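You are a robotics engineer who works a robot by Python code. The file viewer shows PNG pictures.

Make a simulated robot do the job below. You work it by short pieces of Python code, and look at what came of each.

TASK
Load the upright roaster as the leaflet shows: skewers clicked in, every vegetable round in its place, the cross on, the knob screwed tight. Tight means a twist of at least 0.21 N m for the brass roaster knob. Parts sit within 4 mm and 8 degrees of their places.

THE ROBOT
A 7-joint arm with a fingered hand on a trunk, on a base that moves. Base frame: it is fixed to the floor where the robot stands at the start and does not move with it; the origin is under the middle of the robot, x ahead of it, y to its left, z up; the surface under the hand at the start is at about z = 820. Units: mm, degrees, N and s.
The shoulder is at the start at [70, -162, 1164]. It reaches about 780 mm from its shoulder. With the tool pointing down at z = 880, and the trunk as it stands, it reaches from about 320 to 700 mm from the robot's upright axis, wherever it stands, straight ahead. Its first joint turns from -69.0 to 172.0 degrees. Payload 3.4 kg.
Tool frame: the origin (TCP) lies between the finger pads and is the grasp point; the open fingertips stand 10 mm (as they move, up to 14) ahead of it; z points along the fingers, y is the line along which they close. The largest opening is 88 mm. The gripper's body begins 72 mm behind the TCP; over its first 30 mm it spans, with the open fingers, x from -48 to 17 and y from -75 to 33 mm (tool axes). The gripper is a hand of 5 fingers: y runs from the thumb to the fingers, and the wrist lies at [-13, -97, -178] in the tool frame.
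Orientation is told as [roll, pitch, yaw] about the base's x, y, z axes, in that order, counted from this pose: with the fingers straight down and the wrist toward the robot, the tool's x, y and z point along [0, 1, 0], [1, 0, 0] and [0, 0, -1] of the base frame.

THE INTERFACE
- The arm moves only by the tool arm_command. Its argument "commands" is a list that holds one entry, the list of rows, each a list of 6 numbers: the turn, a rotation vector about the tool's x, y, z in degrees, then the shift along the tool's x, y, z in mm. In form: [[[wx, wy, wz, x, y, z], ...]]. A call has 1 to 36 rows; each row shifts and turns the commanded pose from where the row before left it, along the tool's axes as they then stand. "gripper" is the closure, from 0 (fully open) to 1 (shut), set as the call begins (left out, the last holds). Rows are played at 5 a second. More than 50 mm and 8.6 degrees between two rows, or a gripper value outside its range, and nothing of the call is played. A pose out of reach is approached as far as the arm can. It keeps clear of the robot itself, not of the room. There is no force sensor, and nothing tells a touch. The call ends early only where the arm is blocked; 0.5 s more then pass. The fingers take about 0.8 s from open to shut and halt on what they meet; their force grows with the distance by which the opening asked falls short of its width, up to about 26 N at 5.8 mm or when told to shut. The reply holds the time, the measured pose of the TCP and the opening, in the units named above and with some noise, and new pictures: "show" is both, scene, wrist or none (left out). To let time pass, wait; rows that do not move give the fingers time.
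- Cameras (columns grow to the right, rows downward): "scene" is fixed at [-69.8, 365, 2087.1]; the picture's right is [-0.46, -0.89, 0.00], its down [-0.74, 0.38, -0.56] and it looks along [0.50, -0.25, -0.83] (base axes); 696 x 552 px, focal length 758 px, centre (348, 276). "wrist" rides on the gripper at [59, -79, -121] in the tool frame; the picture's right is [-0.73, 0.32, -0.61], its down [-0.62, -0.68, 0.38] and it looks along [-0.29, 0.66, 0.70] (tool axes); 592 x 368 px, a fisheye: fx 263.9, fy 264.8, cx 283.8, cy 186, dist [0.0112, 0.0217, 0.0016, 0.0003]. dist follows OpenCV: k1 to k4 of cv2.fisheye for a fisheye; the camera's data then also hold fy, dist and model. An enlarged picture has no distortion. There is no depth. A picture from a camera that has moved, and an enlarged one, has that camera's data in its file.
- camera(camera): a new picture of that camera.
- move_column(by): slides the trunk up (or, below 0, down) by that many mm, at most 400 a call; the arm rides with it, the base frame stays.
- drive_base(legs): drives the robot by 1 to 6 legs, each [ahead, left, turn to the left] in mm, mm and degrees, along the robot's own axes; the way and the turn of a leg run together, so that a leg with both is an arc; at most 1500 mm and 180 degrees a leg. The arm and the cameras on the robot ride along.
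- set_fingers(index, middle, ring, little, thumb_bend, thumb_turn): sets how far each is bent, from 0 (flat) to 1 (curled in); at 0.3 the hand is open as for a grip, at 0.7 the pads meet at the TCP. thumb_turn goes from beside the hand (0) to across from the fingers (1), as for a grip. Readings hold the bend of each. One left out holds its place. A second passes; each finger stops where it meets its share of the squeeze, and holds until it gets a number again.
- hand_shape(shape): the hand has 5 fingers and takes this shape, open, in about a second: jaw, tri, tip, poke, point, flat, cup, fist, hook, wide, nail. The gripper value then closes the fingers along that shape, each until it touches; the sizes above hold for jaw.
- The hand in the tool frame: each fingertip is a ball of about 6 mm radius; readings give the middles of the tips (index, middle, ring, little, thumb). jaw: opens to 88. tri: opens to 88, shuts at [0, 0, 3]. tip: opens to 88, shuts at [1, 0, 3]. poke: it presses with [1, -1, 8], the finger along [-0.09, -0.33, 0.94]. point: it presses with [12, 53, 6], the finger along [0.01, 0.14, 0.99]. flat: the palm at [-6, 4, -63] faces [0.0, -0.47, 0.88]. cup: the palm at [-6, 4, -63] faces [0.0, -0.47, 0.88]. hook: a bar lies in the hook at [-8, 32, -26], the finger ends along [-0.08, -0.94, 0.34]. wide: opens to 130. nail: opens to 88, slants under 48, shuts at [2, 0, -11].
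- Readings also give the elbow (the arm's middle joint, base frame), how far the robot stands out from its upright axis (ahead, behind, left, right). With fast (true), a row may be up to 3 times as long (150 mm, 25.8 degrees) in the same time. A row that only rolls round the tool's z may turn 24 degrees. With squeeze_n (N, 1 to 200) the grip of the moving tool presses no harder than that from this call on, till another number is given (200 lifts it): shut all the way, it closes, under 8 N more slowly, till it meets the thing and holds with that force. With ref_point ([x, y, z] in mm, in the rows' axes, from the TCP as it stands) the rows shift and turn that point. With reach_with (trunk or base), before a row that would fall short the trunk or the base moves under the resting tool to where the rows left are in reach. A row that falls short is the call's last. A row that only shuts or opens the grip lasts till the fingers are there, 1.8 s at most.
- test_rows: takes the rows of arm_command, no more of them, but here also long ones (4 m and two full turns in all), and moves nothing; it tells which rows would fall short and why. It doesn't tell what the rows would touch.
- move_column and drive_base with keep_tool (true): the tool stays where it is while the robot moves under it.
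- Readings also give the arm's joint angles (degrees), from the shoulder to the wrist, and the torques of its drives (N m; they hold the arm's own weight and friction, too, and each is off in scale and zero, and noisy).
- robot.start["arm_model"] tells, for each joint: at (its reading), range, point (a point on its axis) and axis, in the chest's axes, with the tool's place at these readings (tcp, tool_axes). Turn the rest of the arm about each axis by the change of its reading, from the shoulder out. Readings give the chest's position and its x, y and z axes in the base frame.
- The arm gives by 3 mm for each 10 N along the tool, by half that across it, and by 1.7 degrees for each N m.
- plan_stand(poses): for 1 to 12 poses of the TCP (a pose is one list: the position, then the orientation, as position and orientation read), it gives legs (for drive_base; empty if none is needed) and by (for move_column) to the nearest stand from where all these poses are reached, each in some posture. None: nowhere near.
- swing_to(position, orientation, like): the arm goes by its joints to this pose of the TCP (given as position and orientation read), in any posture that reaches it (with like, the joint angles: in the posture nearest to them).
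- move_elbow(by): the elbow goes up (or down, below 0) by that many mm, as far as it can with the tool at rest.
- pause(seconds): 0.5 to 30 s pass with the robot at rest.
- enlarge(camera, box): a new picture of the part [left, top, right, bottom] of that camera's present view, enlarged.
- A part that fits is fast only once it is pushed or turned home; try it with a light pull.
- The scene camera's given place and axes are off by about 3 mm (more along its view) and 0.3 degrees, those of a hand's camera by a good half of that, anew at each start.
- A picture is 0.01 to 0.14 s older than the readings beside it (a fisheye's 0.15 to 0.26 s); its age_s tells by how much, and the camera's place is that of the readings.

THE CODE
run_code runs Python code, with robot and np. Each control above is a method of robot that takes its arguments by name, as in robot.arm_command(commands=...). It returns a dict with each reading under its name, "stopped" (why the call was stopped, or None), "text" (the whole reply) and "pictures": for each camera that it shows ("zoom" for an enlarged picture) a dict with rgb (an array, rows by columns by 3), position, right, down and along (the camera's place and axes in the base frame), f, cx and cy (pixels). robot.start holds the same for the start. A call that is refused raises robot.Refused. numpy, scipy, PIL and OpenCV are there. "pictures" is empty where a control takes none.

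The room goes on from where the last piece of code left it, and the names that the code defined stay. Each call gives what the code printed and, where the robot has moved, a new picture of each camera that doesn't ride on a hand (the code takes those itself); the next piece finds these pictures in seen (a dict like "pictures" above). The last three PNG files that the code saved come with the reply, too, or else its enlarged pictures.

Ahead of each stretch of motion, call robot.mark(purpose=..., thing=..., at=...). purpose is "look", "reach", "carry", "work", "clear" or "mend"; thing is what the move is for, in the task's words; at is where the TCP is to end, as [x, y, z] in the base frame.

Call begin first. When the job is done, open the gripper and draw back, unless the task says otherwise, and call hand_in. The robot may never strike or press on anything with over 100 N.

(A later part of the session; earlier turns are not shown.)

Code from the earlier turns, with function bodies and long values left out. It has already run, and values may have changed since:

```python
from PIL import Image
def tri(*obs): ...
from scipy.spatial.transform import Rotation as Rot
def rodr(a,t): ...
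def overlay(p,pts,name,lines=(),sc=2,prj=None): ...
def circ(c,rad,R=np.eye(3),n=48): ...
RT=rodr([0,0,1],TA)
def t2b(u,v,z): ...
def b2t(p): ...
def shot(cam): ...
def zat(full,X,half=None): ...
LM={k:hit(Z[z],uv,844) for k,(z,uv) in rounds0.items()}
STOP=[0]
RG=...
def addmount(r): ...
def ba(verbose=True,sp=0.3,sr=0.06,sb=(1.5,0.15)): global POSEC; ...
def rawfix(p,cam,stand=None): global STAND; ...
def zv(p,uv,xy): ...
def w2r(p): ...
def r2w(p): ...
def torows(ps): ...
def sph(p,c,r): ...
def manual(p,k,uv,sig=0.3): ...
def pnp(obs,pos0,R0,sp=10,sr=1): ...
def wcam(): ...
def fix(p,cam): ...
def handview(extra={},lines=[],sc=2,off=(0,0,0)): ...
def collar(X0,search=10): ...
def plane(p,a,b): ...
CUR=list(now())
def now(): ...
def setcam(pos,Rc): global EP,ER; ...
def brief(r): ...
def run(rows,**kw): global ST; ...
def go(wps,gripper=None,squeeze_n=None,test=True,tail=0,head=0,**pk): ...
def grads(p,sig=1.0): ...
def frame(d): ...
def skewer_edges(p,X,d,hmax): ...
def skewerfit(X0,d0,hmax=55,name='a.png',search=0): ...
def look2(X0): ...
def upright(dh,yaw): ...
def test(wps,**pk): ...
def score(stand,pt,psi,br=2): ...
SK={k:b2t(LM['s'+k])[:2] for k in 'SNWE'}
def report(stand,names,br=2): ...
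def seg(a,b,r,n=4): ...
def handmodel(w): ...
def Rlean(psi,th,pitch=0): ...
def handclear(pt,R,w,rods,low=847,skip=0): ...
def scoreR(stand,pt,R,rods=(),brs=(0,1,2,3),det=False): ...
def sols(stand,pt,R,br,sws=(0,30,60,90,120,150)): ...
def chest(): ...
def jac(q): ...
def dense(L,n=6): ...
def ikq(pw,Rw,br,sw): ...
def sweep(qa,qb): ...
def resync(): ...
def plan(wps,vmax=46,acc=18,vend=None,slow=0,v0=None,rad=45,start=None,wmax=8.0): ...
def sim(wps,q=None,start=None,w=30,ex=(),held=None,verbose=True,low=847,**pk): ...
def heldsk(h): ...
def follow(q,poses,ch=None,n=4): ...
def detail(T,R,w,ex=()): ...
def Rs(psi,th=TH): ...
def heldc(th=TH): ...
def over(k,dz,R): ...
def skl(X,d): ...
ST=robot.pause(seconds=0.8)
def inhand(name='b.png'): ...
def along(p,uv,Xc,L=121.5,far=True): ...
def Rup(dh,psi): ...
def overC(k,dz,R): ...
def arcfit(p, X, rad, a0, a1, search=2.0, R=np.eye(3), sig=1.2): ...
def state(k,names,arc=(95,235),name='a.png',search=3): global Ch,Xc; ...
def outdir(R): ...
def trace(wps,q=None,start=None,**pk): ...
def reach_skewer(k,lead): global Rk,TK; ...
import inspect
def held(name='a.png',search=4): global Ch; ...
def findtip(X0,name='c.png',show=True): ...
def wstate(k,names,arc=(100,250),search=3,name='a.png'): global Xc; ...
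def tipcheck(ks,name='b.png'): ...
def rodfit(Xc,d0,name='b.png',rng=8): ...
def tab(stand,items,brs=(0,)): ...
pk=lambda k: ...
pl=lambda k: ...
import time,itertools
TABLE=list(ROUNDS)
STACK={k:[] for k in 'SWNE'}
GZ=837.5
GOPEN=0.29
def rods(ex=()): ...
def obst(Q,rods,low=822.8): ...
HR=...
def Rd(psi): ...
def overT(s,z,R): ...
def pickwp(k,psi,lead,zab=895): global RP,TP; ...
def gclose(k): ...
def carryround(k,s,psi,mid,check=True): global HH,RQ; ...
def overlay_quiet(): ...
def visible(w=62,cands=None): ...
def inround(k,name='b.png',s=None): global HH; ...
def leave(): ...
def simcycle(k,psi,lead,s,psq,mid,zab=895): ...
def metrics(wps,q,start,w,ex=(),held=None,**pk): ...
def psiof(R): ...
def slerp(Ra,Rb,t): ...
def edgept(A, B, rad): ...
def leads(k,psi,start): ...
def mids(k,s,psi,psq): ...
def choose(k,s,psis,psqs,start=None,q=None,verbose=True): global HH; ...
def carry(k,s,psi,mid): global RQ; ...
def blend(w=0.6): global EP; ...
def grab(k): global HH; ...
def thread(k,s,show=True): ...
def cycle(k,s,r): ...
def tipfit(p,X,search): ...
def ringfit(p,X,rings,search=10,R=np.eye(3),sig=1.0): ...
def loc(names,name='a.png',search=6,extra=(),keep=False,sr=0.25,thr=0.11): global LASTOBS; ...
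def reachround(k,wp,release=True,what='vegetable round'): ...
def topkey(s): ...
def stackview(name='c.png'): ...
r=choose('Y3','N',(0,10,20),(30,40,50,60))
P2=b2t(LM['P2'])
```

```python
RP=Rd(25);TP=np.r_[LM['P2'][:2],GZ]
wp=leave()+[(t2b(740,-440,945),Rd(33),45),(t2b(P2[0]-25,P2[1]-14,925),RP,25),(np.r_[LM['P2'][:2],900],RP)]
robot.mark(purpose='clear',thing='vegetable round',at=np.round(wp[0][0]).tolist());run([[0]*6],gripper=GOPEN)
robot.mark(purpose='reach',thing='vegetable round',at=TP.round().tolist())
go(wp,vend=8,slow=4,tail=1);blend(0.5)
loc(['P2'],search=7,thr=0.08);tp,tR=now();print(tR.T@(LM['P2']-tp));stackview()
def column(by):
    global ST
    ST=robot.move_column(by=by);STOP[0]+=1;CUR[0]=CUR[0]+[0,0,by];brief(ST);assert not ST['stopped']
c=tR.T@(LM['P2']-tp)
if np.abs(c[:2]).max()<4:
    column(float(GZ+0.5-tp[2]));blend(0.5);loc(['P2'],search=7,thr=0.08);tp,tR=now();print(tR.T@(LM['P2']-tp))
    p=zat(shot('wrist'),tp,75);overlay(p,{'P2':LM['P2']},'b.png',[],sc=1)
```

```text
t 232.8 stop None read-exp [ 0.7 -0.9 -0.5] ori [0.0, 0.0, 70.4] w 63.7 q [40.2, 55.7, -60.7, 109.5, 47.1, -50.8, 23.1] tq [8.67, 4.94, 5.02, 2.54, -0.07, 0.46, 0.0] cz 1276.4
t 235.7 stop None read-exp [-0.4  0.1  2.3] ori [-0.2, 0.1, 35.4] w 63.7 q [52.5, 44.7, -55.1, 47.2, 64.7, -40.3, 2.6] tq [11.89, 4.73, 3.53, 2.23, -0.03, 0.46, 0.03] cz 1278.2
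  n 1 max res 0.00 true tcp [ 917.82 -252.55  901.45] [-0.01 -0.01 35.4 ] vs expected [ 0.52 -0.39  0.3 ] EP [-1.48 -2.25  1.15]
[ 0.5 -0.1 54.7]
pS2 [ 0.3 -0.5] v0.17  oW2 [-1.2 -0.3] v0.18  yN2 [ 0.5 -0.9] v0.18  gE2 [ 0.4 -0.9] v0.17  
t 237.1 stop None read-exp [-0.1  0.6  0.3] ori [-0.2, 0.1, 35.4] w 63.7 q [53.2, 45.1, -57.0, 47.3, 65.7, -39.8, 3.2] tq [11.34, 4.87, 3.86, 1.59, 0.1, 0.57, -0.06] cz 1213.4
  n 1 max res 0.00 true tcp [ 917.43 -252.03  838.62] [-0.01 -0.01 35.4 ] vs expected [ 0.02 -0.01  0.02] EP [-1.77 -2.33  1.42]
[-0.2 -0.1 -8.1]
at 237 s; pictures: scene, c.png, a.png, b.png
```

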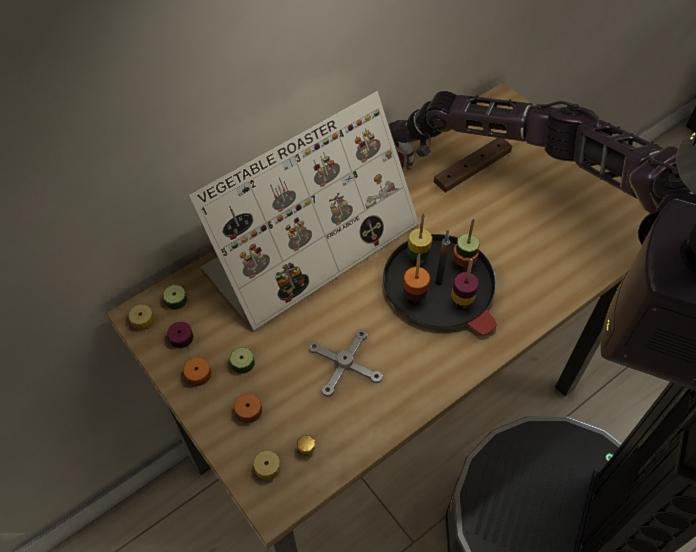

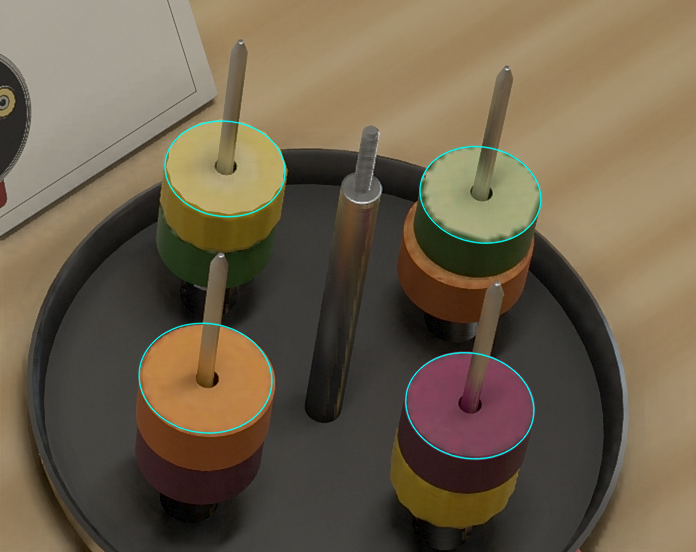

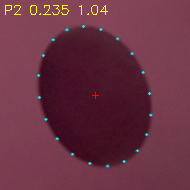

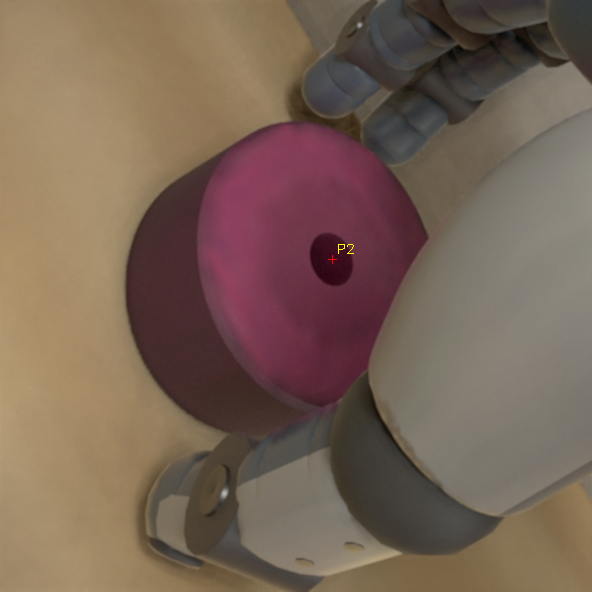

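```python
grab('P2');TABLE.remove('P2');RQ=Rd(76)
robot.mark(purpose='carry',thing='vegetable round',at=overT('E',927,RQ).round().tolist())
column(92.)
cw=[(t2b(700,-425,1010),Rd(52),60),(overT('E',1017,RQ),RQ,12),(overT('E',1003,RQ),RQ)]
m=metrics(cw,np.array(ST['joint angles']),now(),38,[],HR,acc=15,vend=8,slow=4);print(m['n'],m['mar'],m['dq'],m['hc'].round(),m['sc'].round())
assert m['hc'].min()>12 and m['sc'][:-2].min()>10
go(cw,acc=15,tail=2,vend=8,slow=4)
v=visible(44);print(v);loc(v,search=4.5);inround('P2',s='E')
```

```text
t 238.6 stop None read-exp [0.5 0.2 0.2] ori [-0.1, 0.1, 35.4] w 37.0 q [53.2, 45.0, -57.0, 47.2, 65.7, -39.8, 3.2] tq [12.11, 5.28, 3.8, 2.02, 0.03, 0.51, 0.0] cz 1213.4
[[7.8, 23.6, 2.5], [-8.5, 24.0, 2.9], [-20.5, -6.0, -52.0], [-30.6, -6.9, -57.1], [-0.4, -26.6, 3.2]]
t 240.4 stop None read-exp [ 0.6  0.3 -2. ] ori [-0.1, 0.1, 35.4] w 36.4 q [53.4, 45.0, -57.3, 47.1, 66.0, -39.7, 3.1] tq [12.46, 5.79, 3.67, 2.24, -0.05, 0.42, 0.04] cz 1307.2
11 16.016903802697115 12.86935425327458 [40. 40. 42. 46. 68. 96. 82. 46. 31. 26. 20.] [ 99.  48.  57.  50.  55.  76. 100.  68.  31.  19.  14.   6.]
t 243.8 stop None read-exp [-0.5 -0.1 -2.8] ori [-0.1, -0.2, 86.4] w 35.9 q [35.9, 73.7, -58.1, 127.3, 62.2, -45.0, 6.8] tq [6.54, 6.28, 4.66, 1.92, 0.04, 0.55, -0.02] cz 1306.1
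['TS', 'Q', 'gE2', 'TW', 'pS2', 'oW2', 'c0']
  drop oW2 0.69
  n 6 max res 0.52 true tcp [ 606.37 -240.22 1002.15] [-0.02 -0.09 86.31] vs expected [-1.47  0.34 -0.85] EP [-2.73 -1.92  3.35]
wrist hole in tool [-0.   0.2 -9.1] v 0.26 | scene v 0.24 s 1.03 tri [-0.8  0.9 -8.2] e 0.22 used
 hole - tip [-0.8  2.2  4.2]
at 244 s; pictures: scene, a.png, b.png
```

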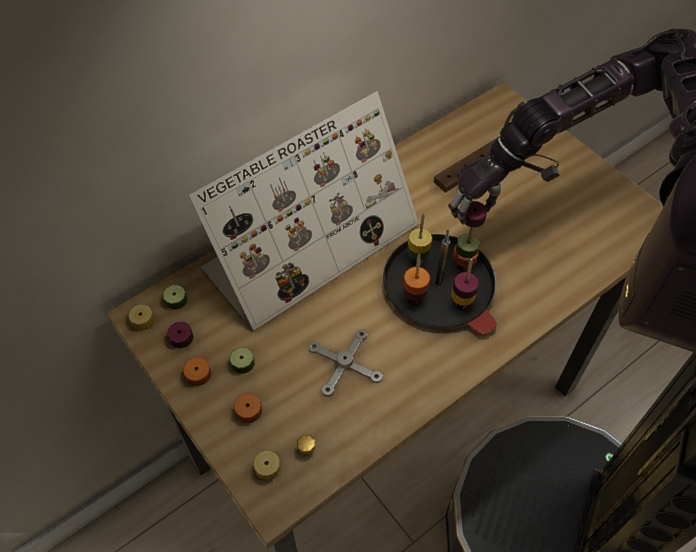

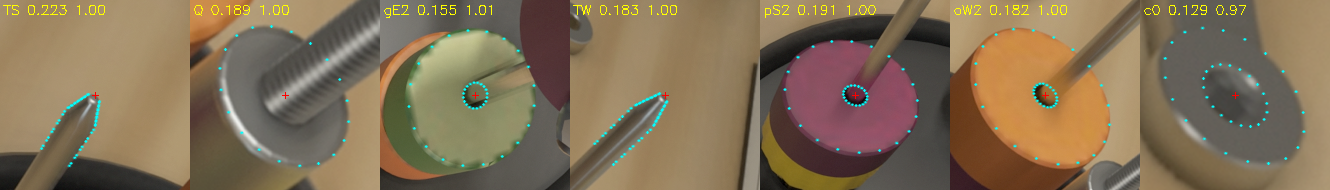

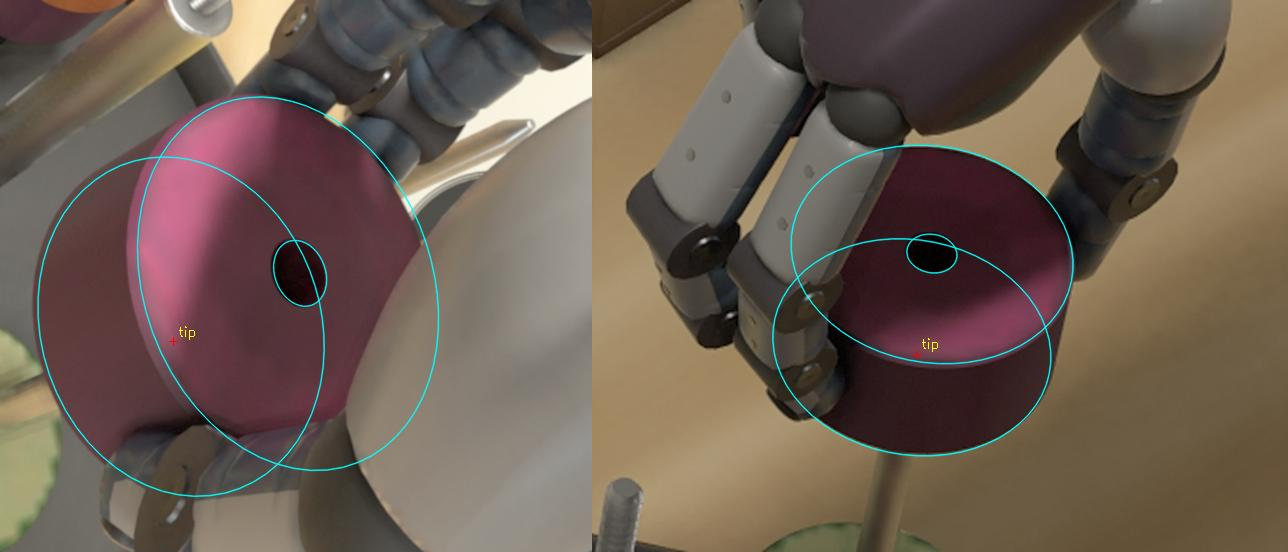

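```python
thread('P2','E')
print(ST['stands out'],ST['robot x, y, heading'])
z=fix(robot.enlarge(camera='scene',box=[150,380,400,552])['pictures']['zoom'],'scene')
overlay(z,{'leg':t2b(396,215,760)},'b.png',[[t2b(396,215,780),t2b(396,215,0)],[t2b(340,-100,822.8),t2b(340,270,822.8),t2b(700,270,822.8)]],sc=1)
items=[pk(k) for k in ('Y1','G1','P1','O1','G2','O2','Y2')]+[(k,[(*SK[k],940),(*SK[k],1010)]) for k in 'SWNE']+[('cr',[(519.4,-23.1,840)]),('kn',[(427.5,131.3,845)])]
PS2=list(range(-90,151,15));R_={ps:RT.T@Rs(ps,0) for ps in PS2}
okh={(n,ps):min(handclear(np.array(p),R_[ps],62,rods([n]),800,18) for p in pts)>9 if n not in('cr','kn') else True for n,pts in items for ps in PS2}
res=[]
for u_,v_,h_,zc in itertools.product((40,80,110,140),(-60,0,50,100,150,200,250,300,350),(-10,0,10,20,30,40,50),(1220,1265,1306)):
    if np.hypot(u_-396,v_-215)<305: continue
    sc=[]
    for n,pts in items[:11]:
        sc.append(max((min(scoreR((u_,v_,h_,zc),p,R_[ps],(),(0,)) for p in (pts[:1] if len(n)==2 else pts)),ps) for ps in PS2 if okh[n,ps]))
        if sc[-1][0]<3: break
    else: res.append((min(s[0] for s in sc),(u_,v_,h_,zc),[(int(a),b) for a,b in sc]))
for r in sorted(res,key=lambda r:-r[0])[:12]: print(round(r[0]),r[1],r[2])
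```

```text
t 245.6 stop None read-exp [1.1 2.1 0.4] ori [-0.3, 0.1, 86.4] w 36.3 q [30.2, 68.2, -63.8, 117.6, 53.8, -36.2, 5.0] tq [6.91, 6.51, 4.65, 2.24, 0.04, 0.47, -0.06] cz 1307.2
[438.0, 261.0, 261.0, 512.0] [189.9, -342.9, 40.1]
7 (80, 250, 50, 1265) [(11, 0), (9, -15), (60, 15), (56, 45), (29, 45), (26, 30), (36, 150), (9, -30), (7, -15), (13, -45), (13, -60)]
7 (110, 100, 50, 1265) [(13, 15), (25, 0), (58, 45), (60, 75), (50, 75), (43, 120), (35, 150), (7, -15), (7, 0), (9, -15), (6, -30)]
6 (80, 200, 50, 1265) [(8, 0), (10, 0), (56, 15), (59, 60), (34, 0), (32, 120), (36, 150), (6, -45), (7, -30), (12, -15), (10, -45)]
5 (80, 300, 30, 1220) [(6, 0), (5, -15), (50, 15), (56, 45), (53, 45), (41, 75), (29, 120), (6, -45), (10, -15), (17, -30), (13, -60)]
4 (80, 300, 40, 1220) [(18, 0), (15, -15), (55, 30), (53, 45), (30, 30), (25, 120), (25, 150), (6, -30), (4, -30), (13, -45), (4, -75)]
4 (140, 0, 50, 1265) [(5, 15), (27, 15), (51, 45), (56, 75), (51, 90), (47, 120), (41, 150), (4, 0), (3, 15), (7, 15), (7, 0)]
4 (80, 200, 40, 1220) [(11, 0), (17, 0), (53, 30), (56, 60), (50, 60), (41, 105), (28, 135), (3, -30), (6, 0), (8, -30), (6, -15)]
3 (80, 250, 40, 1220) [(16, 0), (17, -15), (58, 30), (57, 60), (37, 75), (34, 105), (31, 150), (3, -45), (5, -15), (10, -15), (9, -45)]
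3 (80, 150, 40, 1220) [(3, 0), (13, 0), (48, 30), (52, 60), (50, 75), (44, 105), (33, 150), (4, -15), (4, 0), (8, -15), (5, -30)]
at 246 s; pictures: scene, c.png, b.png
```

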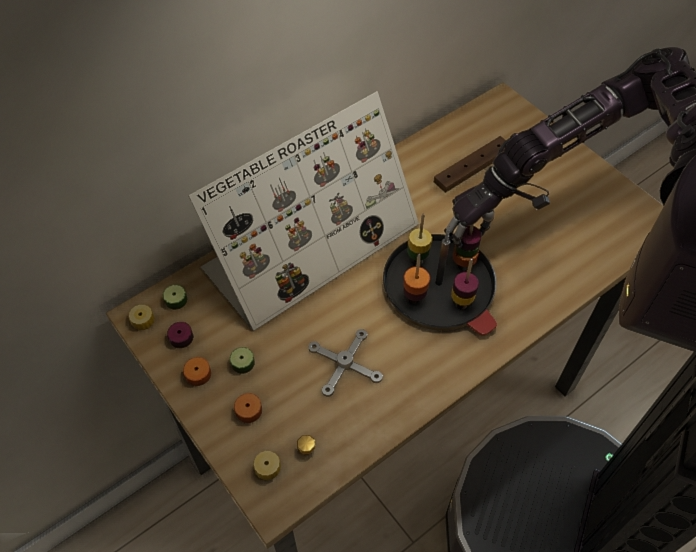

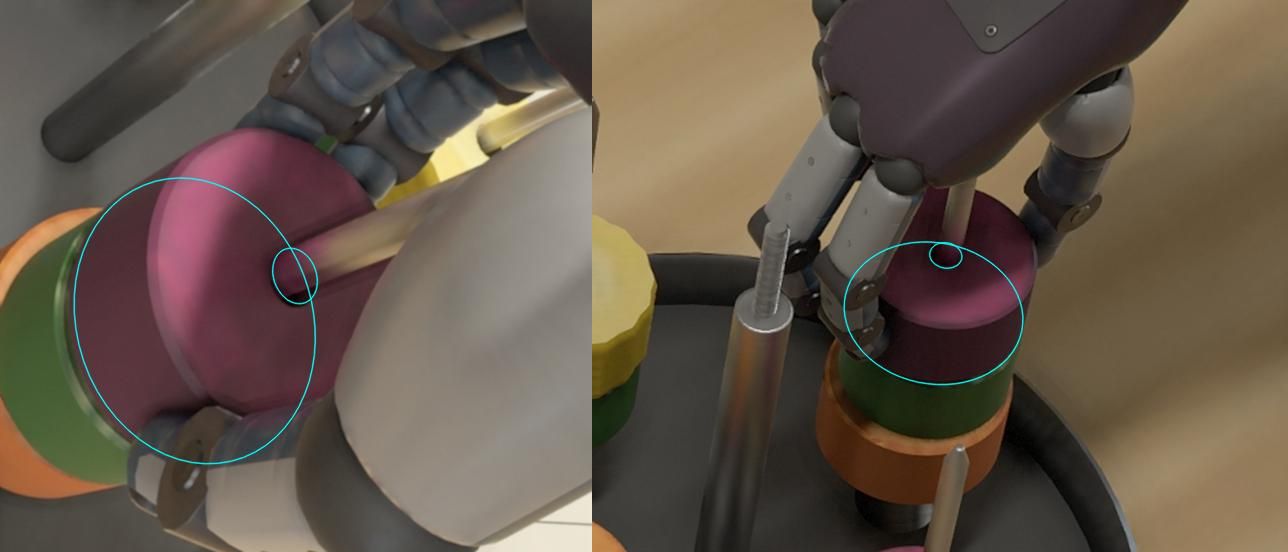

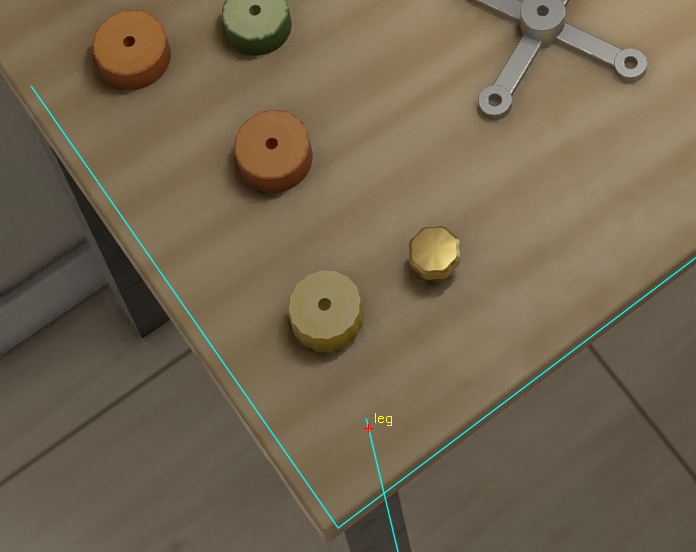

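```python
res=[];t0=time.time()
for u_,v_,h_ in itertools.product((50,80,110,140),(-60,-20,20,60,100,150,200,250,300),(0,10,20,30,40)):
    if np.hypot(u_-392,v_-228)<305: continue
    sc=[]
    for n,pts in items[:11]:
        zs=(1150,1230) if n in('Y1','G1') else ((1320,1240) if len(n)==2 else (1320,))
        sc.append(max((min(scoreR((u_,v_,h_,zc),p,R_[ps],(),(0,)) for p in (pts[:1] if len(n)==2 else pts)),ps,zc) for ps in PS2 if okh[n,ps] for zc in zs))
        if sc[-1][0]<5: break
    else:
        yr=[ps for ps in PS2 if scoreR((u_,v_,h_,1320),(554.3,-281.3,1005),R_[ps],(),(0,))>6]
        res.append((min(s[0] for s in sc),(u_,v_,h_),[(int(a),b,c) for a,b,c in sc],(min(yr),max(yr)) if yr else None))
print(time.time()-t0)
for r in sorted(res,key=lambda r:-r[0])[:12]: print(round(r[0]),r[1],r[2],r[3])
```

```text
6.121121644973755
17 (80, 250, 30) [(20, 0, 1150), (22, 0, 1150), (47, 15, 1240), (57, 30, 1320), (67, 45, 1320), (56, 75, 1320), (46, 120, 1320), (16, -30, 1320), (18, -15, 1320), (25, -30, 1320), (21, -45, 1320)] (-90, 15)
14 (80, 250, 40) [(34, 0, 1150), (34, -15, 1150), (53, 30, 1240), (65, 45, 1320), (59, 30, 1320), (48, 60, 1320), (43, 120, 1320), (14, -30, 1320), (16, -30, 1320), (21, -45, 1320), (15, -60, 1320)] (-75, 15)
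13 (80, 150, 40) [(20, 0, 1150), (31, 0, 1150), (51, 30, 1240), (59, 45, 1320), (66, 60, 1320), (55, 90, 1320), (45, 135, 1320), (13, -15, 1320), (15, 0, 1320), (19, -15, 1320), (15, -30, 1320)] (-45, 30)
13 (80, 200, 30) [(13, 0, 1150), (21, 0, 1150), (45, 15, 1240), (56, 45, 1320), (65, 45, 1320), (54, 75, 1320), (46, 120, 1320), (16, -15, 1320), (16, 0, 1320), (23, -30, 1320), (22, -15, 1320)] (-90, 45)
13 (80, 200, 40) [(29, 0, 1150), (34, 0, 1150), (55, 30, 1240), (66, 45, 1320), (62, 45, 1320), (51, 75, 1320), (46, 135, 1320), (13, -30, 1320), (16, -15, 1320), (20, -30, 1320), (18, -30, 1320)] (-60, 30)
13 (110, 100, 40) [(31, 15, 1150), (38, 15, 1150), (53, 45, 1240), (61, 60, 1320), (58, 60, 1320), (52, 105, 1320), (44, 135, 1320), (12, -15, 1320), (12, 0, 1320), (15, -15, 1320), (14, -30, 1320)] (-30, 45)
12 (110, 100, 30) [(13, 15, 1150), (30, 0, 1150), (47, 30, 1240), (52, 75, 1240), (61, 60, 1320), (55, 90, 1320), (46, 120, 1320), (12, 0, 1320), (13, 30, 1320), (19, -15, 1320), (16, -15, 1320)] (-90, 60)
12 (110, 60, 40) [(20, 15, 1150), (37, 15, 1150), (50, 45, 1240), (57, 60, 1320), (61, 75, 1320), (52, 90, 1320), (47, 135, 1320), (11, 0, 1320), (11, 15, 1320), (14, 15, 1320), (15, -15, 1320)] (-30, 45)
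10 (140, 20, 40) [(27, 15, 1150), (35, 15, 1150), (50, 45, 1240), (54, 60, 1320), (59, 75, 1320), (55, 105, 1320), (44, 120, 1320), (9, 0, 1320), (10, 15, 1320), (13, 15, 1320), (13, 0, 1320)] (-30, 45)
10 (80, 100, 40) [(9, 15, 1150), (24, 0, 1150), (46, 30, 1240), (58, 45, 1320), (66, 60, 1320), (57, 90, 1320), (46, 120, 1320), (13, 0, 1320), (13, 0, 1320), (16, -15, 1320), (15, -15, 1320)] (-30, 45)
7 (140, 20, 30) [(7, 15, 1150), (32, 15, 1150), (43, 45, 1240), (48, 60, 1320), (55, 75, 1320), (54, 90, 1320), (46, 120, 1320), (8, 45, 1320), (14, 45, 1320), (18, 30, 1320), (13, 0, 1320)] (-30, 60)
7 (110, 20, 40) [(7, 15, 1150), (29, 15, 1150), (44, 30, 1240), (54, 75, 1240), (60, 75, 1320), (55, 90, 1320), (49, 120, 1320), (10, 0, 1320), (11, 15, 1320), (14, 15, 1320), (14, 0, 1320)] (-15, 45)
at 246 s; pictures: none, as the robot has not moved
```

```python
_chest=chest;FAKE=[None]
def chest():
    if FAKE[0] is None: return _chest()
    u,v,h,z=FAKE[0];return t2b(u,v,z),rodr([0,0,1],np.radians(h+10.4))
def standsim(st,seq,verbose=True):
    c,Rc=_chest();q=np.array(ST['joint angles'],float);tp,tR=now()
    FAKE[0]=None;m=metrics([(np.r_[tp[:2],1025],tR)],q,(tp,tR),62,['E']);q=m['q']
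    FAKE[0]=(*st,c[2]);c2,Rc2=chest();T=Rc2@Rc.T;start=(c2+T@(m['pose'][0]-c),T@tR);print(st,'hand after drive',b2t(start[0]).round(),round(psiof(start[1])))
    sv=({k:list(v) for k,v in STACK.items()},list(TABLE))
    try:
        for k,s,psis,psqs in seq:
            psi,psq,lead,mid=choose(k,s,psis,psqs,start=start,q=q,verbose=False);R=Rd(psq)
            m1=metrics(pickwp(k,psi,lead),q,start,62,vend=8,slow=5)
            cw=[(np.r_[LM[k][:2],GZ+70],Rd(psi),30)]+mid+([(overT(s,1017,R),R,12)] if len(mid)==1 else [])+[(overT(s,1002.5,R),R)]
            m2=metrics(cw,m1['q'],m1['pose'],38,[k],HR,acc=15,vend=8,slow=4);m3=metrics([(overT(s,927 if len(STACK[s])<3 else 947,R),R)],m2['q'],m2['pose'],62,[k,s])
            print('  ',k,s,psi,psq,'reach mar %.0f dq %.0f hc %.0f err %.0f| carry mar %.0f dq %.0f hc %.0f arm %.0f err %.0f| thread hc %.0f'%(m1['mar'],m1['dq'],m1['hc'][:-3].min(),m1['err'],m2['mar'],m2['dq'],m2['hc'].min(),m2['ac'],m2['err'],m3['hc'].min()),m2['q'].round())
            TABLE.remove(k);STACK[s].append(k);q=m3['q'];start=m3['pose']
    finally:
        STACK.update(sv[0]);TABLE[:]=sv[1];FAKE[0]=None
seq=[('O2','N',(45,75),(-30,-15,20)),('G2','S',(20,45),(-20,0,20)),('Y2','W',(30,60),(-15,5,25)),('O1','S',(20,45),(-20,0))]
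t0=time.time()
for st in ((110,100,30),(80,230,28),(60,40,10)): standsim(st,seq)
print(time.time()-t0)
```

```text
(110, 100, 30) hand after drive [ 539.  128. 1025.] 76
   O2 N 75 20 reach mar 15 dq 8 hc 47 err 0| carry mar 24 dq 8 hc 20 arm 132 err 0| thread hc 12 [  5. 111. -75.  88.  52.  22.  56.]
   G2 S 45 -20 reach mar 32 dq 10 hc 7 err 0| carry mar 9 dq 14 hc 20 arm 138 err 0| thread hc 12 [  34.  123. -107.  124.  -20.  -29.  146.]
   Y2 W 60 25 reach mar 0 dq 9 hc 7 err 0| carry mar 5 dq 9 hc 20 arm 137 err 0| thread hc 16 [  46.  118. -101.  112.    6.    3.   83.]
   O1 S 20 0 reach mar 18 dq 13 hc 7 err 0| carry mar 10 dq 10 hc 20 arm 148 err 0| thread hc 11 [  54.  129. -115.  117.  -29.   -9.  128.]
(80, 230, 28) hand after drive [ 509.  243. 1025.] 74
   O2 N 45 -15 reach mar 15 dq 10 hc 42 err 0| carry mar 28 dq 14 hc 20 arm 174 err 0| thread hc 9 [  5. 102. -72.  64.  18.  14. 116.]
   G2 S 20 -20 reach mar 38 dq 21 hc 7 err 0| carry mar 16 dq 35 hc 20 arm 168 err 0| thread hc 12 [  54.  121. -114.   91.  -36.    0.  154.]
   Y2 W 60 -15 reach mar 10 dq 16 hc 7 err 0| carry mar 13 dq 13 hc 20 arm 167 err 0| thread hc 10 [ 31. 114. -93.  96.  -7.  -7. 133.]
   O1 S 20 -20 reach mar 29 dq 17 hc 7 err 0| carry mar 24 dq 21 hc 20 arm 175 err 0| thread hc 15 [  54.  121. -114.   91.  -24.    0.  142.]
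(60, 40, 10) hand after drive [ 472.  -80. 1025.] 56
   O2 N 75 20 reach mar 15 dq 12 hc 47 err 0| carry mar 30 dq 9 hc 20 arm 136 err 0| thread hc 12 [ 40.  75. -53.  86.  81. -40.  -3.]
   G2 S 45 -20 reach mar 29 dq 11 hc 7 err 0| carry mar 9 dq 13 hc 20 arm 133 err 0| thread hc 12 [ 17.  95. -51. 126.  28. -53.  93.]
   Y2 W 60 5 reach mar 6 dq 9 hc 7 err 0| carry mar 16 dq 8 hc 20 arm 129 err 0| thread hc 16 [ 32.  80. -53. 115.  43. -49.  54.]
   O1 S 20 -20 reach mar 6 dq 28 hc 7 err 11| carry mar 0 dq 26 hc 20 arm 191 err 0| thread hc 15 [ 120.   97. -147.  126.   31.  -59.   81.]
37.377256631851196
at 246 s; pictures: none, as the robot has not moved
```

```python
def longrows(wps,start):
    p,R=start;rows=[]
    for P_,R2 in wps:
        rows.append(np.r_[np.degrees(Rot.from_matrix(R.T@R2).as_rotvec()),R.T@(P_-p)].round(2).tolist());p,R=P_,R2
    return rows
def emul(st,wps,dz=0):
    c,Rc=_chest();tp,tR=now();c2=t2b(st[0],st[1],c[2]);T=Rc@rodr([0,0,1],np.radians(st[2]+10.4)).T
    w=[(np.r_[tp[:2],1025],tR)]+[(c+T@(P_-c2),T@R) for P_,R in wps]
    return robot.test_rows(commands=[longrows(w,(tp,tR))])['text']
def trip(k,psi,s,psq,zp=GZ):
    X=LM[k][:2];S_=LM['s'+s][:2]
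    return [(np.r_[X,1000],Rd(psi)),(np.r_[X,zp],Rd(psi)),(np.r_[X,1000],Rd(psi)),(np.r_[S_,1022],Rd(psq)),(np.r_[S_,930],Rd(psq)),(np.r_[S_,1022],Rd(psq))]
print(emul((80,230,28),trip('O2',45,'N',-15)+trip('G2',20,'S',-20)))
for st in ((80,230,28),(110,100,30),(100,130,25),(60,20,10)):
    for nm,w in (('a',trip('O2',45,'N',-15)+trip('G2',20,'S',-20)),('b',trip('Y2',60,'W',0)+trip('O1',20,'S',-10)),('c',trip('P1',20,'N',-15)),('d',trip('G1',0,'W',0,995)),('e',trip('Y1',5,'E',-20,995))):
        t=emul(st,w);print(st,nm,t.split('\n')[0][:230])
```

```text
every row is in reach
fingertips at the last pose, as now bent (base frame): [[724.0, -753.0, 1017.0], [722.0, -769.0, 1017.0], [693.0, -778.0, 1075.0], [690.0, -787.0, 1079.0], [673.0, -754.0, 1018.0]]
(80, 230, 28) a every row is in reach
(80, 230, 28) b every row is in reach
(80, 230, 28) c every row is in reach
(80, 230, 28) d every row is in reach
(80, 230, 28) e every row is in reach
(110, 100, 30) a every row is in reach
(110, 100, 30) b would fall short: row 5, 6, 7, 8 (row 5: joint 4 at its end (1 is at the shoulder); short by 426.0 mm and 59.0 degrees; another posture of the arm reaches the last pose; with reach_with the robot looks for a place from which the r
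(110, 100, 30) c every row is in reach
(110, 100, 30) d every row is in reach
(110, 100, 30) e every row is in reach
(100, 130, 25) a every row is in reach
(100, 130, 25) b would fall short: row 5 (row 5: joint 4 at its end (1 is at the shoulder); short by 405.0 mm and 56.0 degrees; another posture of the arm reaches the last pose; with reach_with the robot looks for a place from which the rows are i
(100, 130, 25) c every row is in reach
(100, 130, 25) d every row is in reach
(100, 130, 25) e every row is in reach
(60, 20, 10) a every row is in reach
(60, 20, 10) b would fall short: row 9, 10 (row 9: the arm is stretched; short by 48.0 mm and 0.0 degrees; another posture of the arm reaches the last pose; with reach_with the robot looks for a place from which the rows are in reach)
(60, 20, 10) c would fall short: row 2, 3, 4 (row 2: the arm is stretched; short by 29.0 mm and 3.0 degrees; another posture of the arm reaches the last pose; with reach_with the robot looks for a place from which the rows are in reach)
(60, 20, 10) d would fall short: row 2, 3, 4, 5 (row 2: the arm is stretched; short by 87.0 mm and 11.0 degrees; another posture of the arm reaches the last pose; with reach_with the robot looks for a place from which the rows are in reach)
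(60, 20, 10) e would fall short: row 2, 3, 4, 5 (row 2: the arm is stretched; short by 119.0 mm and 12.0 degrees; another posture of the arm reaches the last pose; with reach_with the robot looks for a place from which the rows are in reach)
at 246 s; pictures: scene
```

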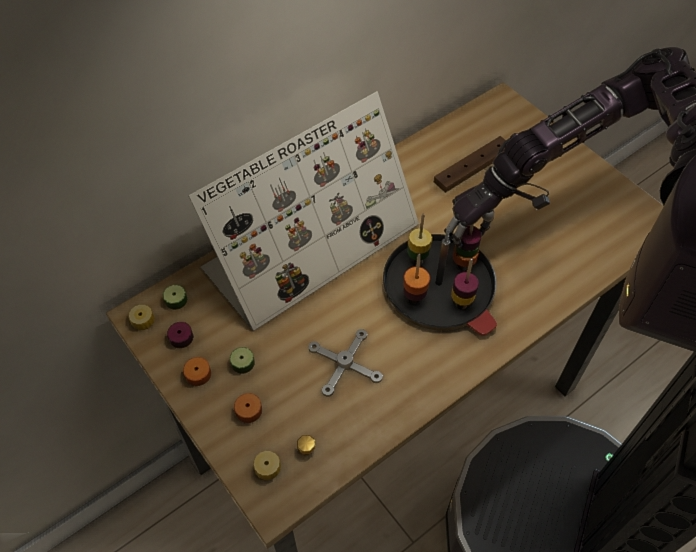

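```python
seq=[('Y2','W',(50,70),(15,30,45)),('O2','N',(40,60),(20,35,50)),('G2','S',(30,50),(10,25,40))]
for st in ((40,0,5),(20,40,10),(50,60,5),(20,-20,15)): standsim(st,seq)
```

```text
(40, 0, 5) hand after drive [ 440. -156. 1025.] 51
   Y2 W 70 30 reach mar 15 dq 10 hc 40 err 0| carry mar 20 dq 9 hc 20 arm 136 err 0| thread hc 16 [ 41.  66. -53. 104.  64. -49.  11.]
   O2 N 40 20 reach mar 19 dq 11 hc 7 err 0| carry mar 18 dq 10 hc 20 arm 138 err 0| thread hc 12 [ 45.  60. -50.  83.  69. -51.   2.]
   G2 S 30 40 reach mar 11 dq 17 hc 7 err 3| carry mar 11 dq 16 hc 20 arm 144 err 0| thread hc 14 [ 44.  84. -67. 108.  89. -34. -17.]
(20, 40, 10) hand after drive [ 432.  -80. 1025.] 56
   Y2 W 70 15 reach mar 15 dq 9 hc 37 err 0| carry mar 23 dq 8 hc 20 arm 151 err 0| thread hc 16 [ 34.  74. -49. 103.  57. -46.  29.]
   O2 N 40 20 reach mar 21 dq 10 hc 7 err 0| carry mar 23 dq 8 hc 20 arm 155 err 0| thread hc 12 [ 44.  66. -49.  74.  81. -47. -11.]
   G2 S 30 40 reach mar 26 dq 13 hc 7 err 0| carry mar 26 dq 13 hc 20 arm 154 err 0| thread hc 14 [ 32.  90. -59.  99. 110. -31. -38.]
(50, 60, 5) hand after drive [ 450.  -96. 1025.] 51
   Y2 W 70 15 reach mar 15 dq 8 hc 39 err 0| carry mar 21 dq 8 hc 20 arm 149 err 0| thread hc 16 [ 35.  73. -50. 106.  57. -47.  26.]
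   O2 N 60 20 reach mar 25 dq 10 hc 7 err 0| carry mar 27 dq 8 hc 20 arm 150 err 0| thread hc 12 [ 45.  65. -51.  77.  81. -47. -11.]
   G2 S 30 40 reach mar 26 dq 11 hc 7 err 0| carry mar 26 dq 13 hc 20 arm 151 err 0| thread hc 14 [ 35.  89. -60. 100. 109. -33. -40.]
(20, -20, 15) hand after drive [ 441. -104. 1025.] 61
   Y2 W 70 30 reach mar 15 dq 10 hc 40 err 0| carry mar 22 dq 9 hc 20 arm 132 err 0| thread hc 16 [ 34.  76. -51. 106.  64. -42.  18.]
   O2 N 40 20 reach mar 21 dq 11 hc 7 err 0| carry mar 20 dq 10 hc 20 arm 134 err 0| thread hc 12 [ 38.  71. -48.  85.  72. -44.   6.]
   G2 S 50 40 reach mar 19 dq 25 hc 6 err 11| carry mar 18 dq 21 hc 20 arm 159 err 0| thread hc 14 [  80.   94. -108.  110.   90.  -27.  -15.]
at 246 s; pictures: none, as the robot has not moved
```

```python
def legto(u,v,h):
    x,y,hd=ST['robot x, y, heading'];T=t2b(u,v,0)[:2];th=np.radians(h+10.4-hd);a=np.radians(hd);Rb=np.array([[np.cos(a),-np.sin(a)],[np.sin(a),np.cos(a)]]);d=Rb.T@(T-[x,y])
    V=lambda t:np.array([[np.sin(t)/t,-(1-np.cos(t))/t],[(1-np.cos(t))/t,np.sin(t)/t]]) if abs(t)>1e-6 else np.eye(2)
    tw=np.linalg.solve(V(th),d);tp,tR=now();out=[]
    for s in np.linspace(0,1,9):
        b=np.array([x,y])+Rb@V(th*s)@tw*s;Rz=rodr([0,0,1],th*s);h_=np.r_[b,0]+Rz@(tp-[x,y,0])
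        out.append((b2t(np.r_[b,0])[:2].round().tolist(),round(handclear(b2t(h_),RT.T@Rz@tR,62,rods(),800,0))))
    print(out);return [float(tw[0]),float(tw[1]),float(np.degrees(th))]
def drive(leg):
    global ST
    ST=robot.drive_base(legs=[leg]);STOP[0]+=1;resync();brief(ST);print(ST['robot x, y, heading'],b2t(now()[0]),psiof(now()[1]))
tp,tR=now()
robot.mark(purpose='clear',thing='vegetable round',at=np.r_[tp[:2],1032].round().tolist());run([[0]*6],gripper=GOPEN)
go([(np.r_[tp[:2],1032],tR)]);blend(0.5)
leg=legto(50,60,5);print(leg)
robot.mark(purpose='reach',thing='vegetable round',at=np.r_[LM['Y2'][:2],GZ].round().tolist())
drive(leg)
stackview()
v=visible();print(v);loc(v,search=9)
```

```text
t 247.0 stop None read-exp [ 1.6  2.1 -0.3] ori [-0.3, 0.0, 86.4] w 64.9 q [30.2, 68.1, -63.8, 117.5, 53.8, -36.3, 5.0] tq [6.08, 6.99, 4.34, 2.65, 0.01, 0.48, 0.0] cz 1307.2
t 248.4 stop None read-exp [ 1.5 -1.2 -2.6] ori [-0.4, -0.1, 86.3] w 64.9 q [39.7, 75.7, -57.2, 129.8, 66.2, -48.0, 7.1] tq [6.56, 6.96, 4.93, 1.67, 0.06, 0.38, -0.06] cz 1307.2
[([125.0, -372.0], 34), ([105.0, -320.0], 23), ([89.0, -267.0], 32), ([75.0, -214.0], 40), ([64.0, -160.0], 44), ([56.0, -105.0], 67), ([51.0, -50.0], 97), ([49.0, 5.0], 115), ([50.0, 60.0], 138)]
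[57.66306777839931, 437.62298747172423, -24.700000000000003]
t 251.5 stop None read-exp [0. 0. 0.] ori [-0.4, 0.0, 61.0] w 64.9 q [39.7, 75.6, -57.2, 129.8, 66.2, -48.0, 7.1] tq [5.99, 7.05, 4.7, 1.58, 0.08, 0.56, -0.03] cz 1306.7
[44.0, 67.4, 14.7] [ 451.8 -106.5 1030.7] 50.51021366560231
pS2 [-0.4  0.4] v0.08  oW2 [-2.2 -0.8] v0.04  yN2 [ 0.5 -0.9] v0.18  pE3 [-0.8 -2.4] v0.05  
['TW', 'oW2', 'c3', 'c0', 'c2', 'c1', 'Y2']
  n 7 max res 0.34 true tcp [ 466.58  -25.87 1029.59] [ 0.11 -0.05 61.05] vs expected [ 2.98 -2.67 -1.11] EP [ 0.78 -4.47  0.89]
at 252 s; pictures: scene, c.png, a.png
```

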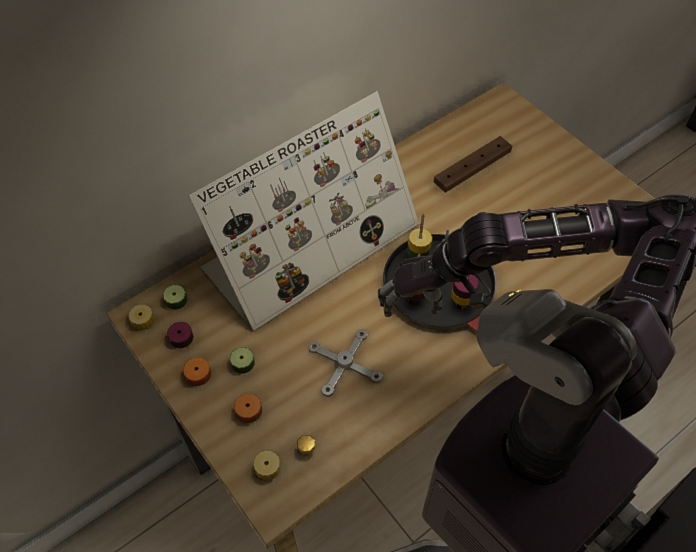

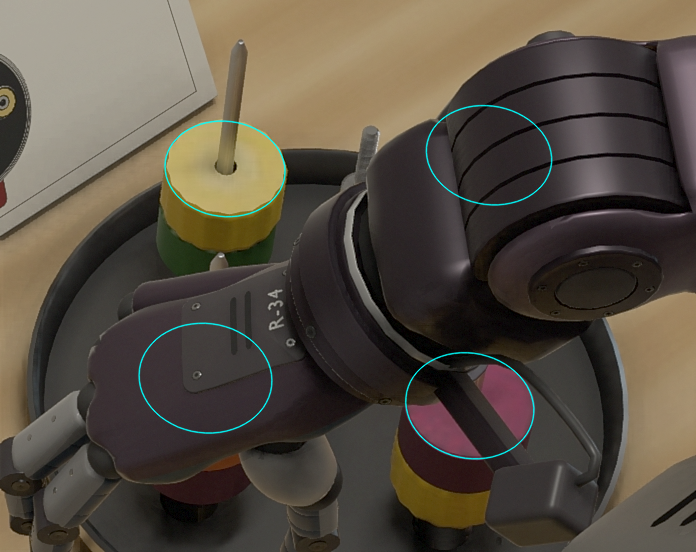

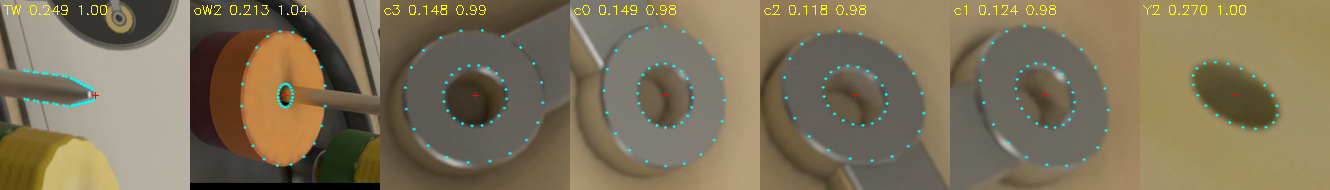

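```python
EP0=np.array([0.5,-4.2,1.5])
fw=shot('wrist');fs=shot('scene');CC=np.mean([LM['c%d'%i] for i in range(4)],0)
RG['h']=[(3.6,0,1)]
a=zat(fw,CC+[0,0,5],36);b=zat(fs,CC+[0,0,5],20)
ka=zat(fw,np.array([397,206,840.]),22);kb=zat(fs,np.array([397,206,840.]),15)
def pair(a,b,P_,L,name,sc=1):
    ims=[]
    for p in (a,b): overlay(p,P_,'/tmp/t.jpg',L,sc=sc);ims.append(np.array(Image.open('/tmp/t.jpg'))[:552*sc])
    Image.fromarray(np.concatenate(ims,1)).save(name)
I3=np.eye(3)
pair(a,b,{'':CC+[0,0,843-829.7]},[circ(np.r_[CC[:2],843],14,I3,61),circ(np.r_[CC[:2],822.8],14,I3,61)],'a.png')
K0=np.array([397,206,822.8])
pair(ka,kb,{'':K0+[0,0,28]},[circ(K0+[0,0,28],15,I3,61),circ(K0,10,I3,61)],'b.png');print(CC)
```

```text
[524.6  70.3 829.7]
at 252 s; pictures: a.png, b.png
```

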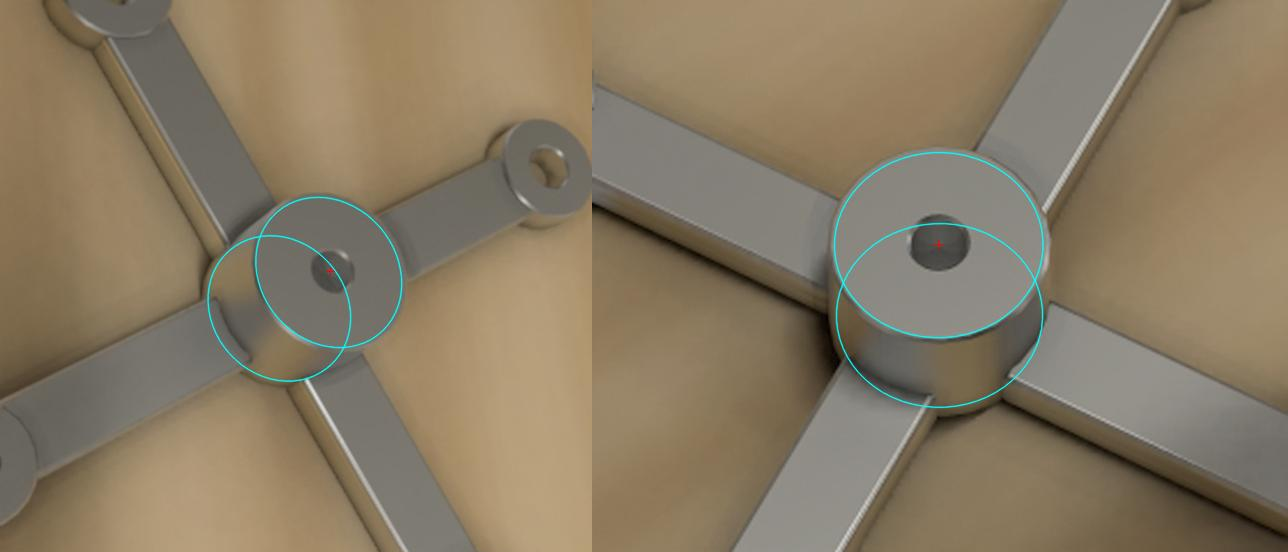

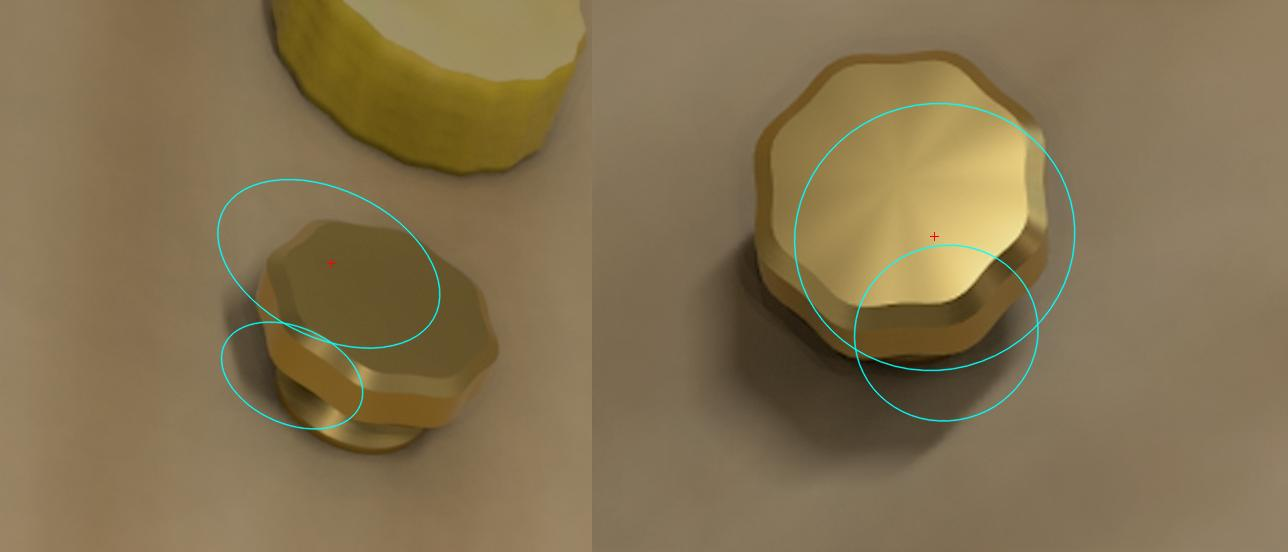

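```python
KT,e=tri((ka,np.array([383,299.])),(kb,np.array([307,182.])));print(KT,e,b2t(KT))
HT,e=tri((a,np.array([333,271.])),(b,np.array([348,242.])));print(HT,e)
pair(ka,kb,{'':KT},[circ(KT,14.5,I3,61),circ(KT-[0,0,2],17,I3,61),circ(KT-[0,0,12],17,I3,61),circ(np.r_[KT[:2],822.8],12,I3,61)],'c.png')
KN=b2t(KT)
exec(inspect.getsource(rods).replace('(427.5,131.3,852,17)','(KN[0],KN[1],KT[2],17)'))
r=choose('Y2','W',(40,55,70),(15,25,35))
psi,psq,lead,mid=r;print([b2t(w[0]).round() for w in lead])
wp=pickwp('Y2',psi,[],zab=915);m=metrics(wp,np.array(ST['joint angles']),now(),62,vend=8,slow=5);print(m['hc'].round(),m['mar'])
```

```text
[405.2 206.2 847.3] [0.32, 0.32] [435.8 129.7 847.3]
[524.7  70.1 843.6] [0.19, 0.19]
Y2 W 32.1 70 15 reach n11 mar14 dq9 hc46/7 arm141 | carry n14 mar19 dq8 hc18 arm142 | thread mar32 hc16
Y2 W 32.1 70 25 reach n11 mar14 dq9 hc46/7 arm141 | carry n14 mar21 dq8 hc18 arm141 | thread mar36 hc16
Y2 W 32.4 70 35 reach n11 mar14 dq9 hc46/7 arm141 | carry n14 mar22 dq8 hc18 arm141 | thread mar37 hc16
[array([ 454., -110., 1020.]), array([ 454., -110., 1020.])]
[134. 150. 151. 145. 120. 100.  87.  71.  45.  14.   7.   7.] 14.00254158487482
at 252 s; pictures: c.png
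```

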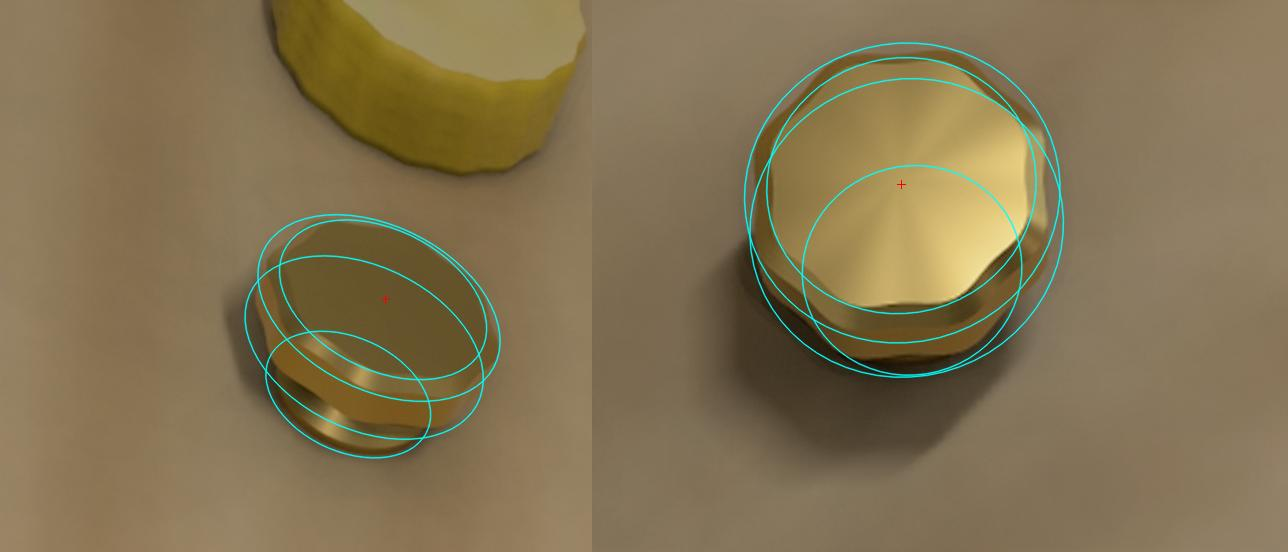

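```python
psi,psq,lead,mid=choose('Y2','W',(52,),(25,35))
wp=pickwp('Y2',psi,[],zab=925);m=metrics(wp,np.array(ST['joint angles']),now(),62,vend=8,slow=5);print(m['hc'].round(),m['mar'],m['q'].round());assert m['mar']>6
reachround('Y2',wp,release=False);stackview()
tp,tR=now();c=tR.T@(LM['Y2']-tp);assert np.abs(c-[0,0,-9.5]).max()<5
grab('Y2');carry('Y2','W',psq,mid)
```

```text
Y2 W 33.5 52 35 reach n11 mar14 dq9 hc47/7 arm141 | carry n14 mar14 dq8 hc18 arm144 | thread mar37 hc16
Y2 W 33.7 52 25 reach n11 mar14 dq9 hc47/7 arm141 | carry n14 mar13 dq8 hc18 arm145 | thread mar36 hc16
Y2 W 34.8 52 35 reach n11 mar14 dq9 hc47/7 arm141 | carry n15 mar14 dq7 hc20 arm143 | thread mar37 hc16
[134. 151. 152. 147. 124. 106.  91.  77.  48.  15.   7.   7.] 11.191416206178857 [ 33.  12. -75.  88.  18. -53.  29.]
t 254.4 stop None read-exp [ 2.6 -1.6 -3.7] ori [-0.4, 0.1, 62.5] w 64.9 q [32.4, 11.5, -74.7, 87.1, 17.7, -52.8, 27.3] tq [8.06, -2.87, 3.21, 4.16, -0.19, 0.51, 0.04] cz 1306.9
['Y2']
  n 1 max res 0.01 true tcp [403.65 283.17 835.58] [ 0.04 -0.02 62.44] vs expected [-1.8   2.92 -0.37] EP [-2.45 -0.63  2.68]
round top in tool [ -1.6  -1.7 -11.3]
pS2 [ 0.3 -0.5] v0.17  oW2 [-1.2 -0.3] v0.18  yN2 [ 0.5 -0.9] v0.18  pE3 [1.1 0. ] v0.15  
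t 256.1 stop None read-exp [-0.2  0.  -0.2] ori [-0.4, 0.0, 62.5] w 33.6 q [32.3, 11.5, -74.7, 87.1, 17.6, -52.7, 27.4] tq [8.68, -2.68, 3.23, 4.45, -0.12, 0.46, 0.0] cz 1306.9
[[7.7, 22.8, 3.5], [-7.6, 22.8, 2.5], [-21.3, -5.5, -51.8], [-30.4, -6.6, -57.4], [0.0, -26.2, 2.5]]
t 259.5 stop None read-exp [-2.2 -1.5  5.2] ori [-0.5, 0.1, 45.2] w 33.3 q [40.3, 72.8, -53.9, 102.0, 77.8, -44.2, -6.5] tq [7.21, 8.08, 5.73, 1.29, 0.15, 0.57, -0.03] cz 1309.0
['Q', 'oW2', 'c3', 'c0', 'c2', 'c1', 'G2']
  n 7 max res 0.57 true tcp [ 582.24 -111.32 1005.28] [-0.51 -0.11 45.3 ] vs expected [-1.17 -1.52  2.28] EP [-1.46 -0.62 -0.22]
wrist hole in tool [ -1.6  -0.6 -12.3] v 0.22 | scene v 0.28 s 1.03 tri [ -1.3  -0.9 -12.7] e 0.07 used
 hole - tip [-1.2 -1.2 11.8]
at 260 s; pictures: scene, c.png, a.png, b.png
```

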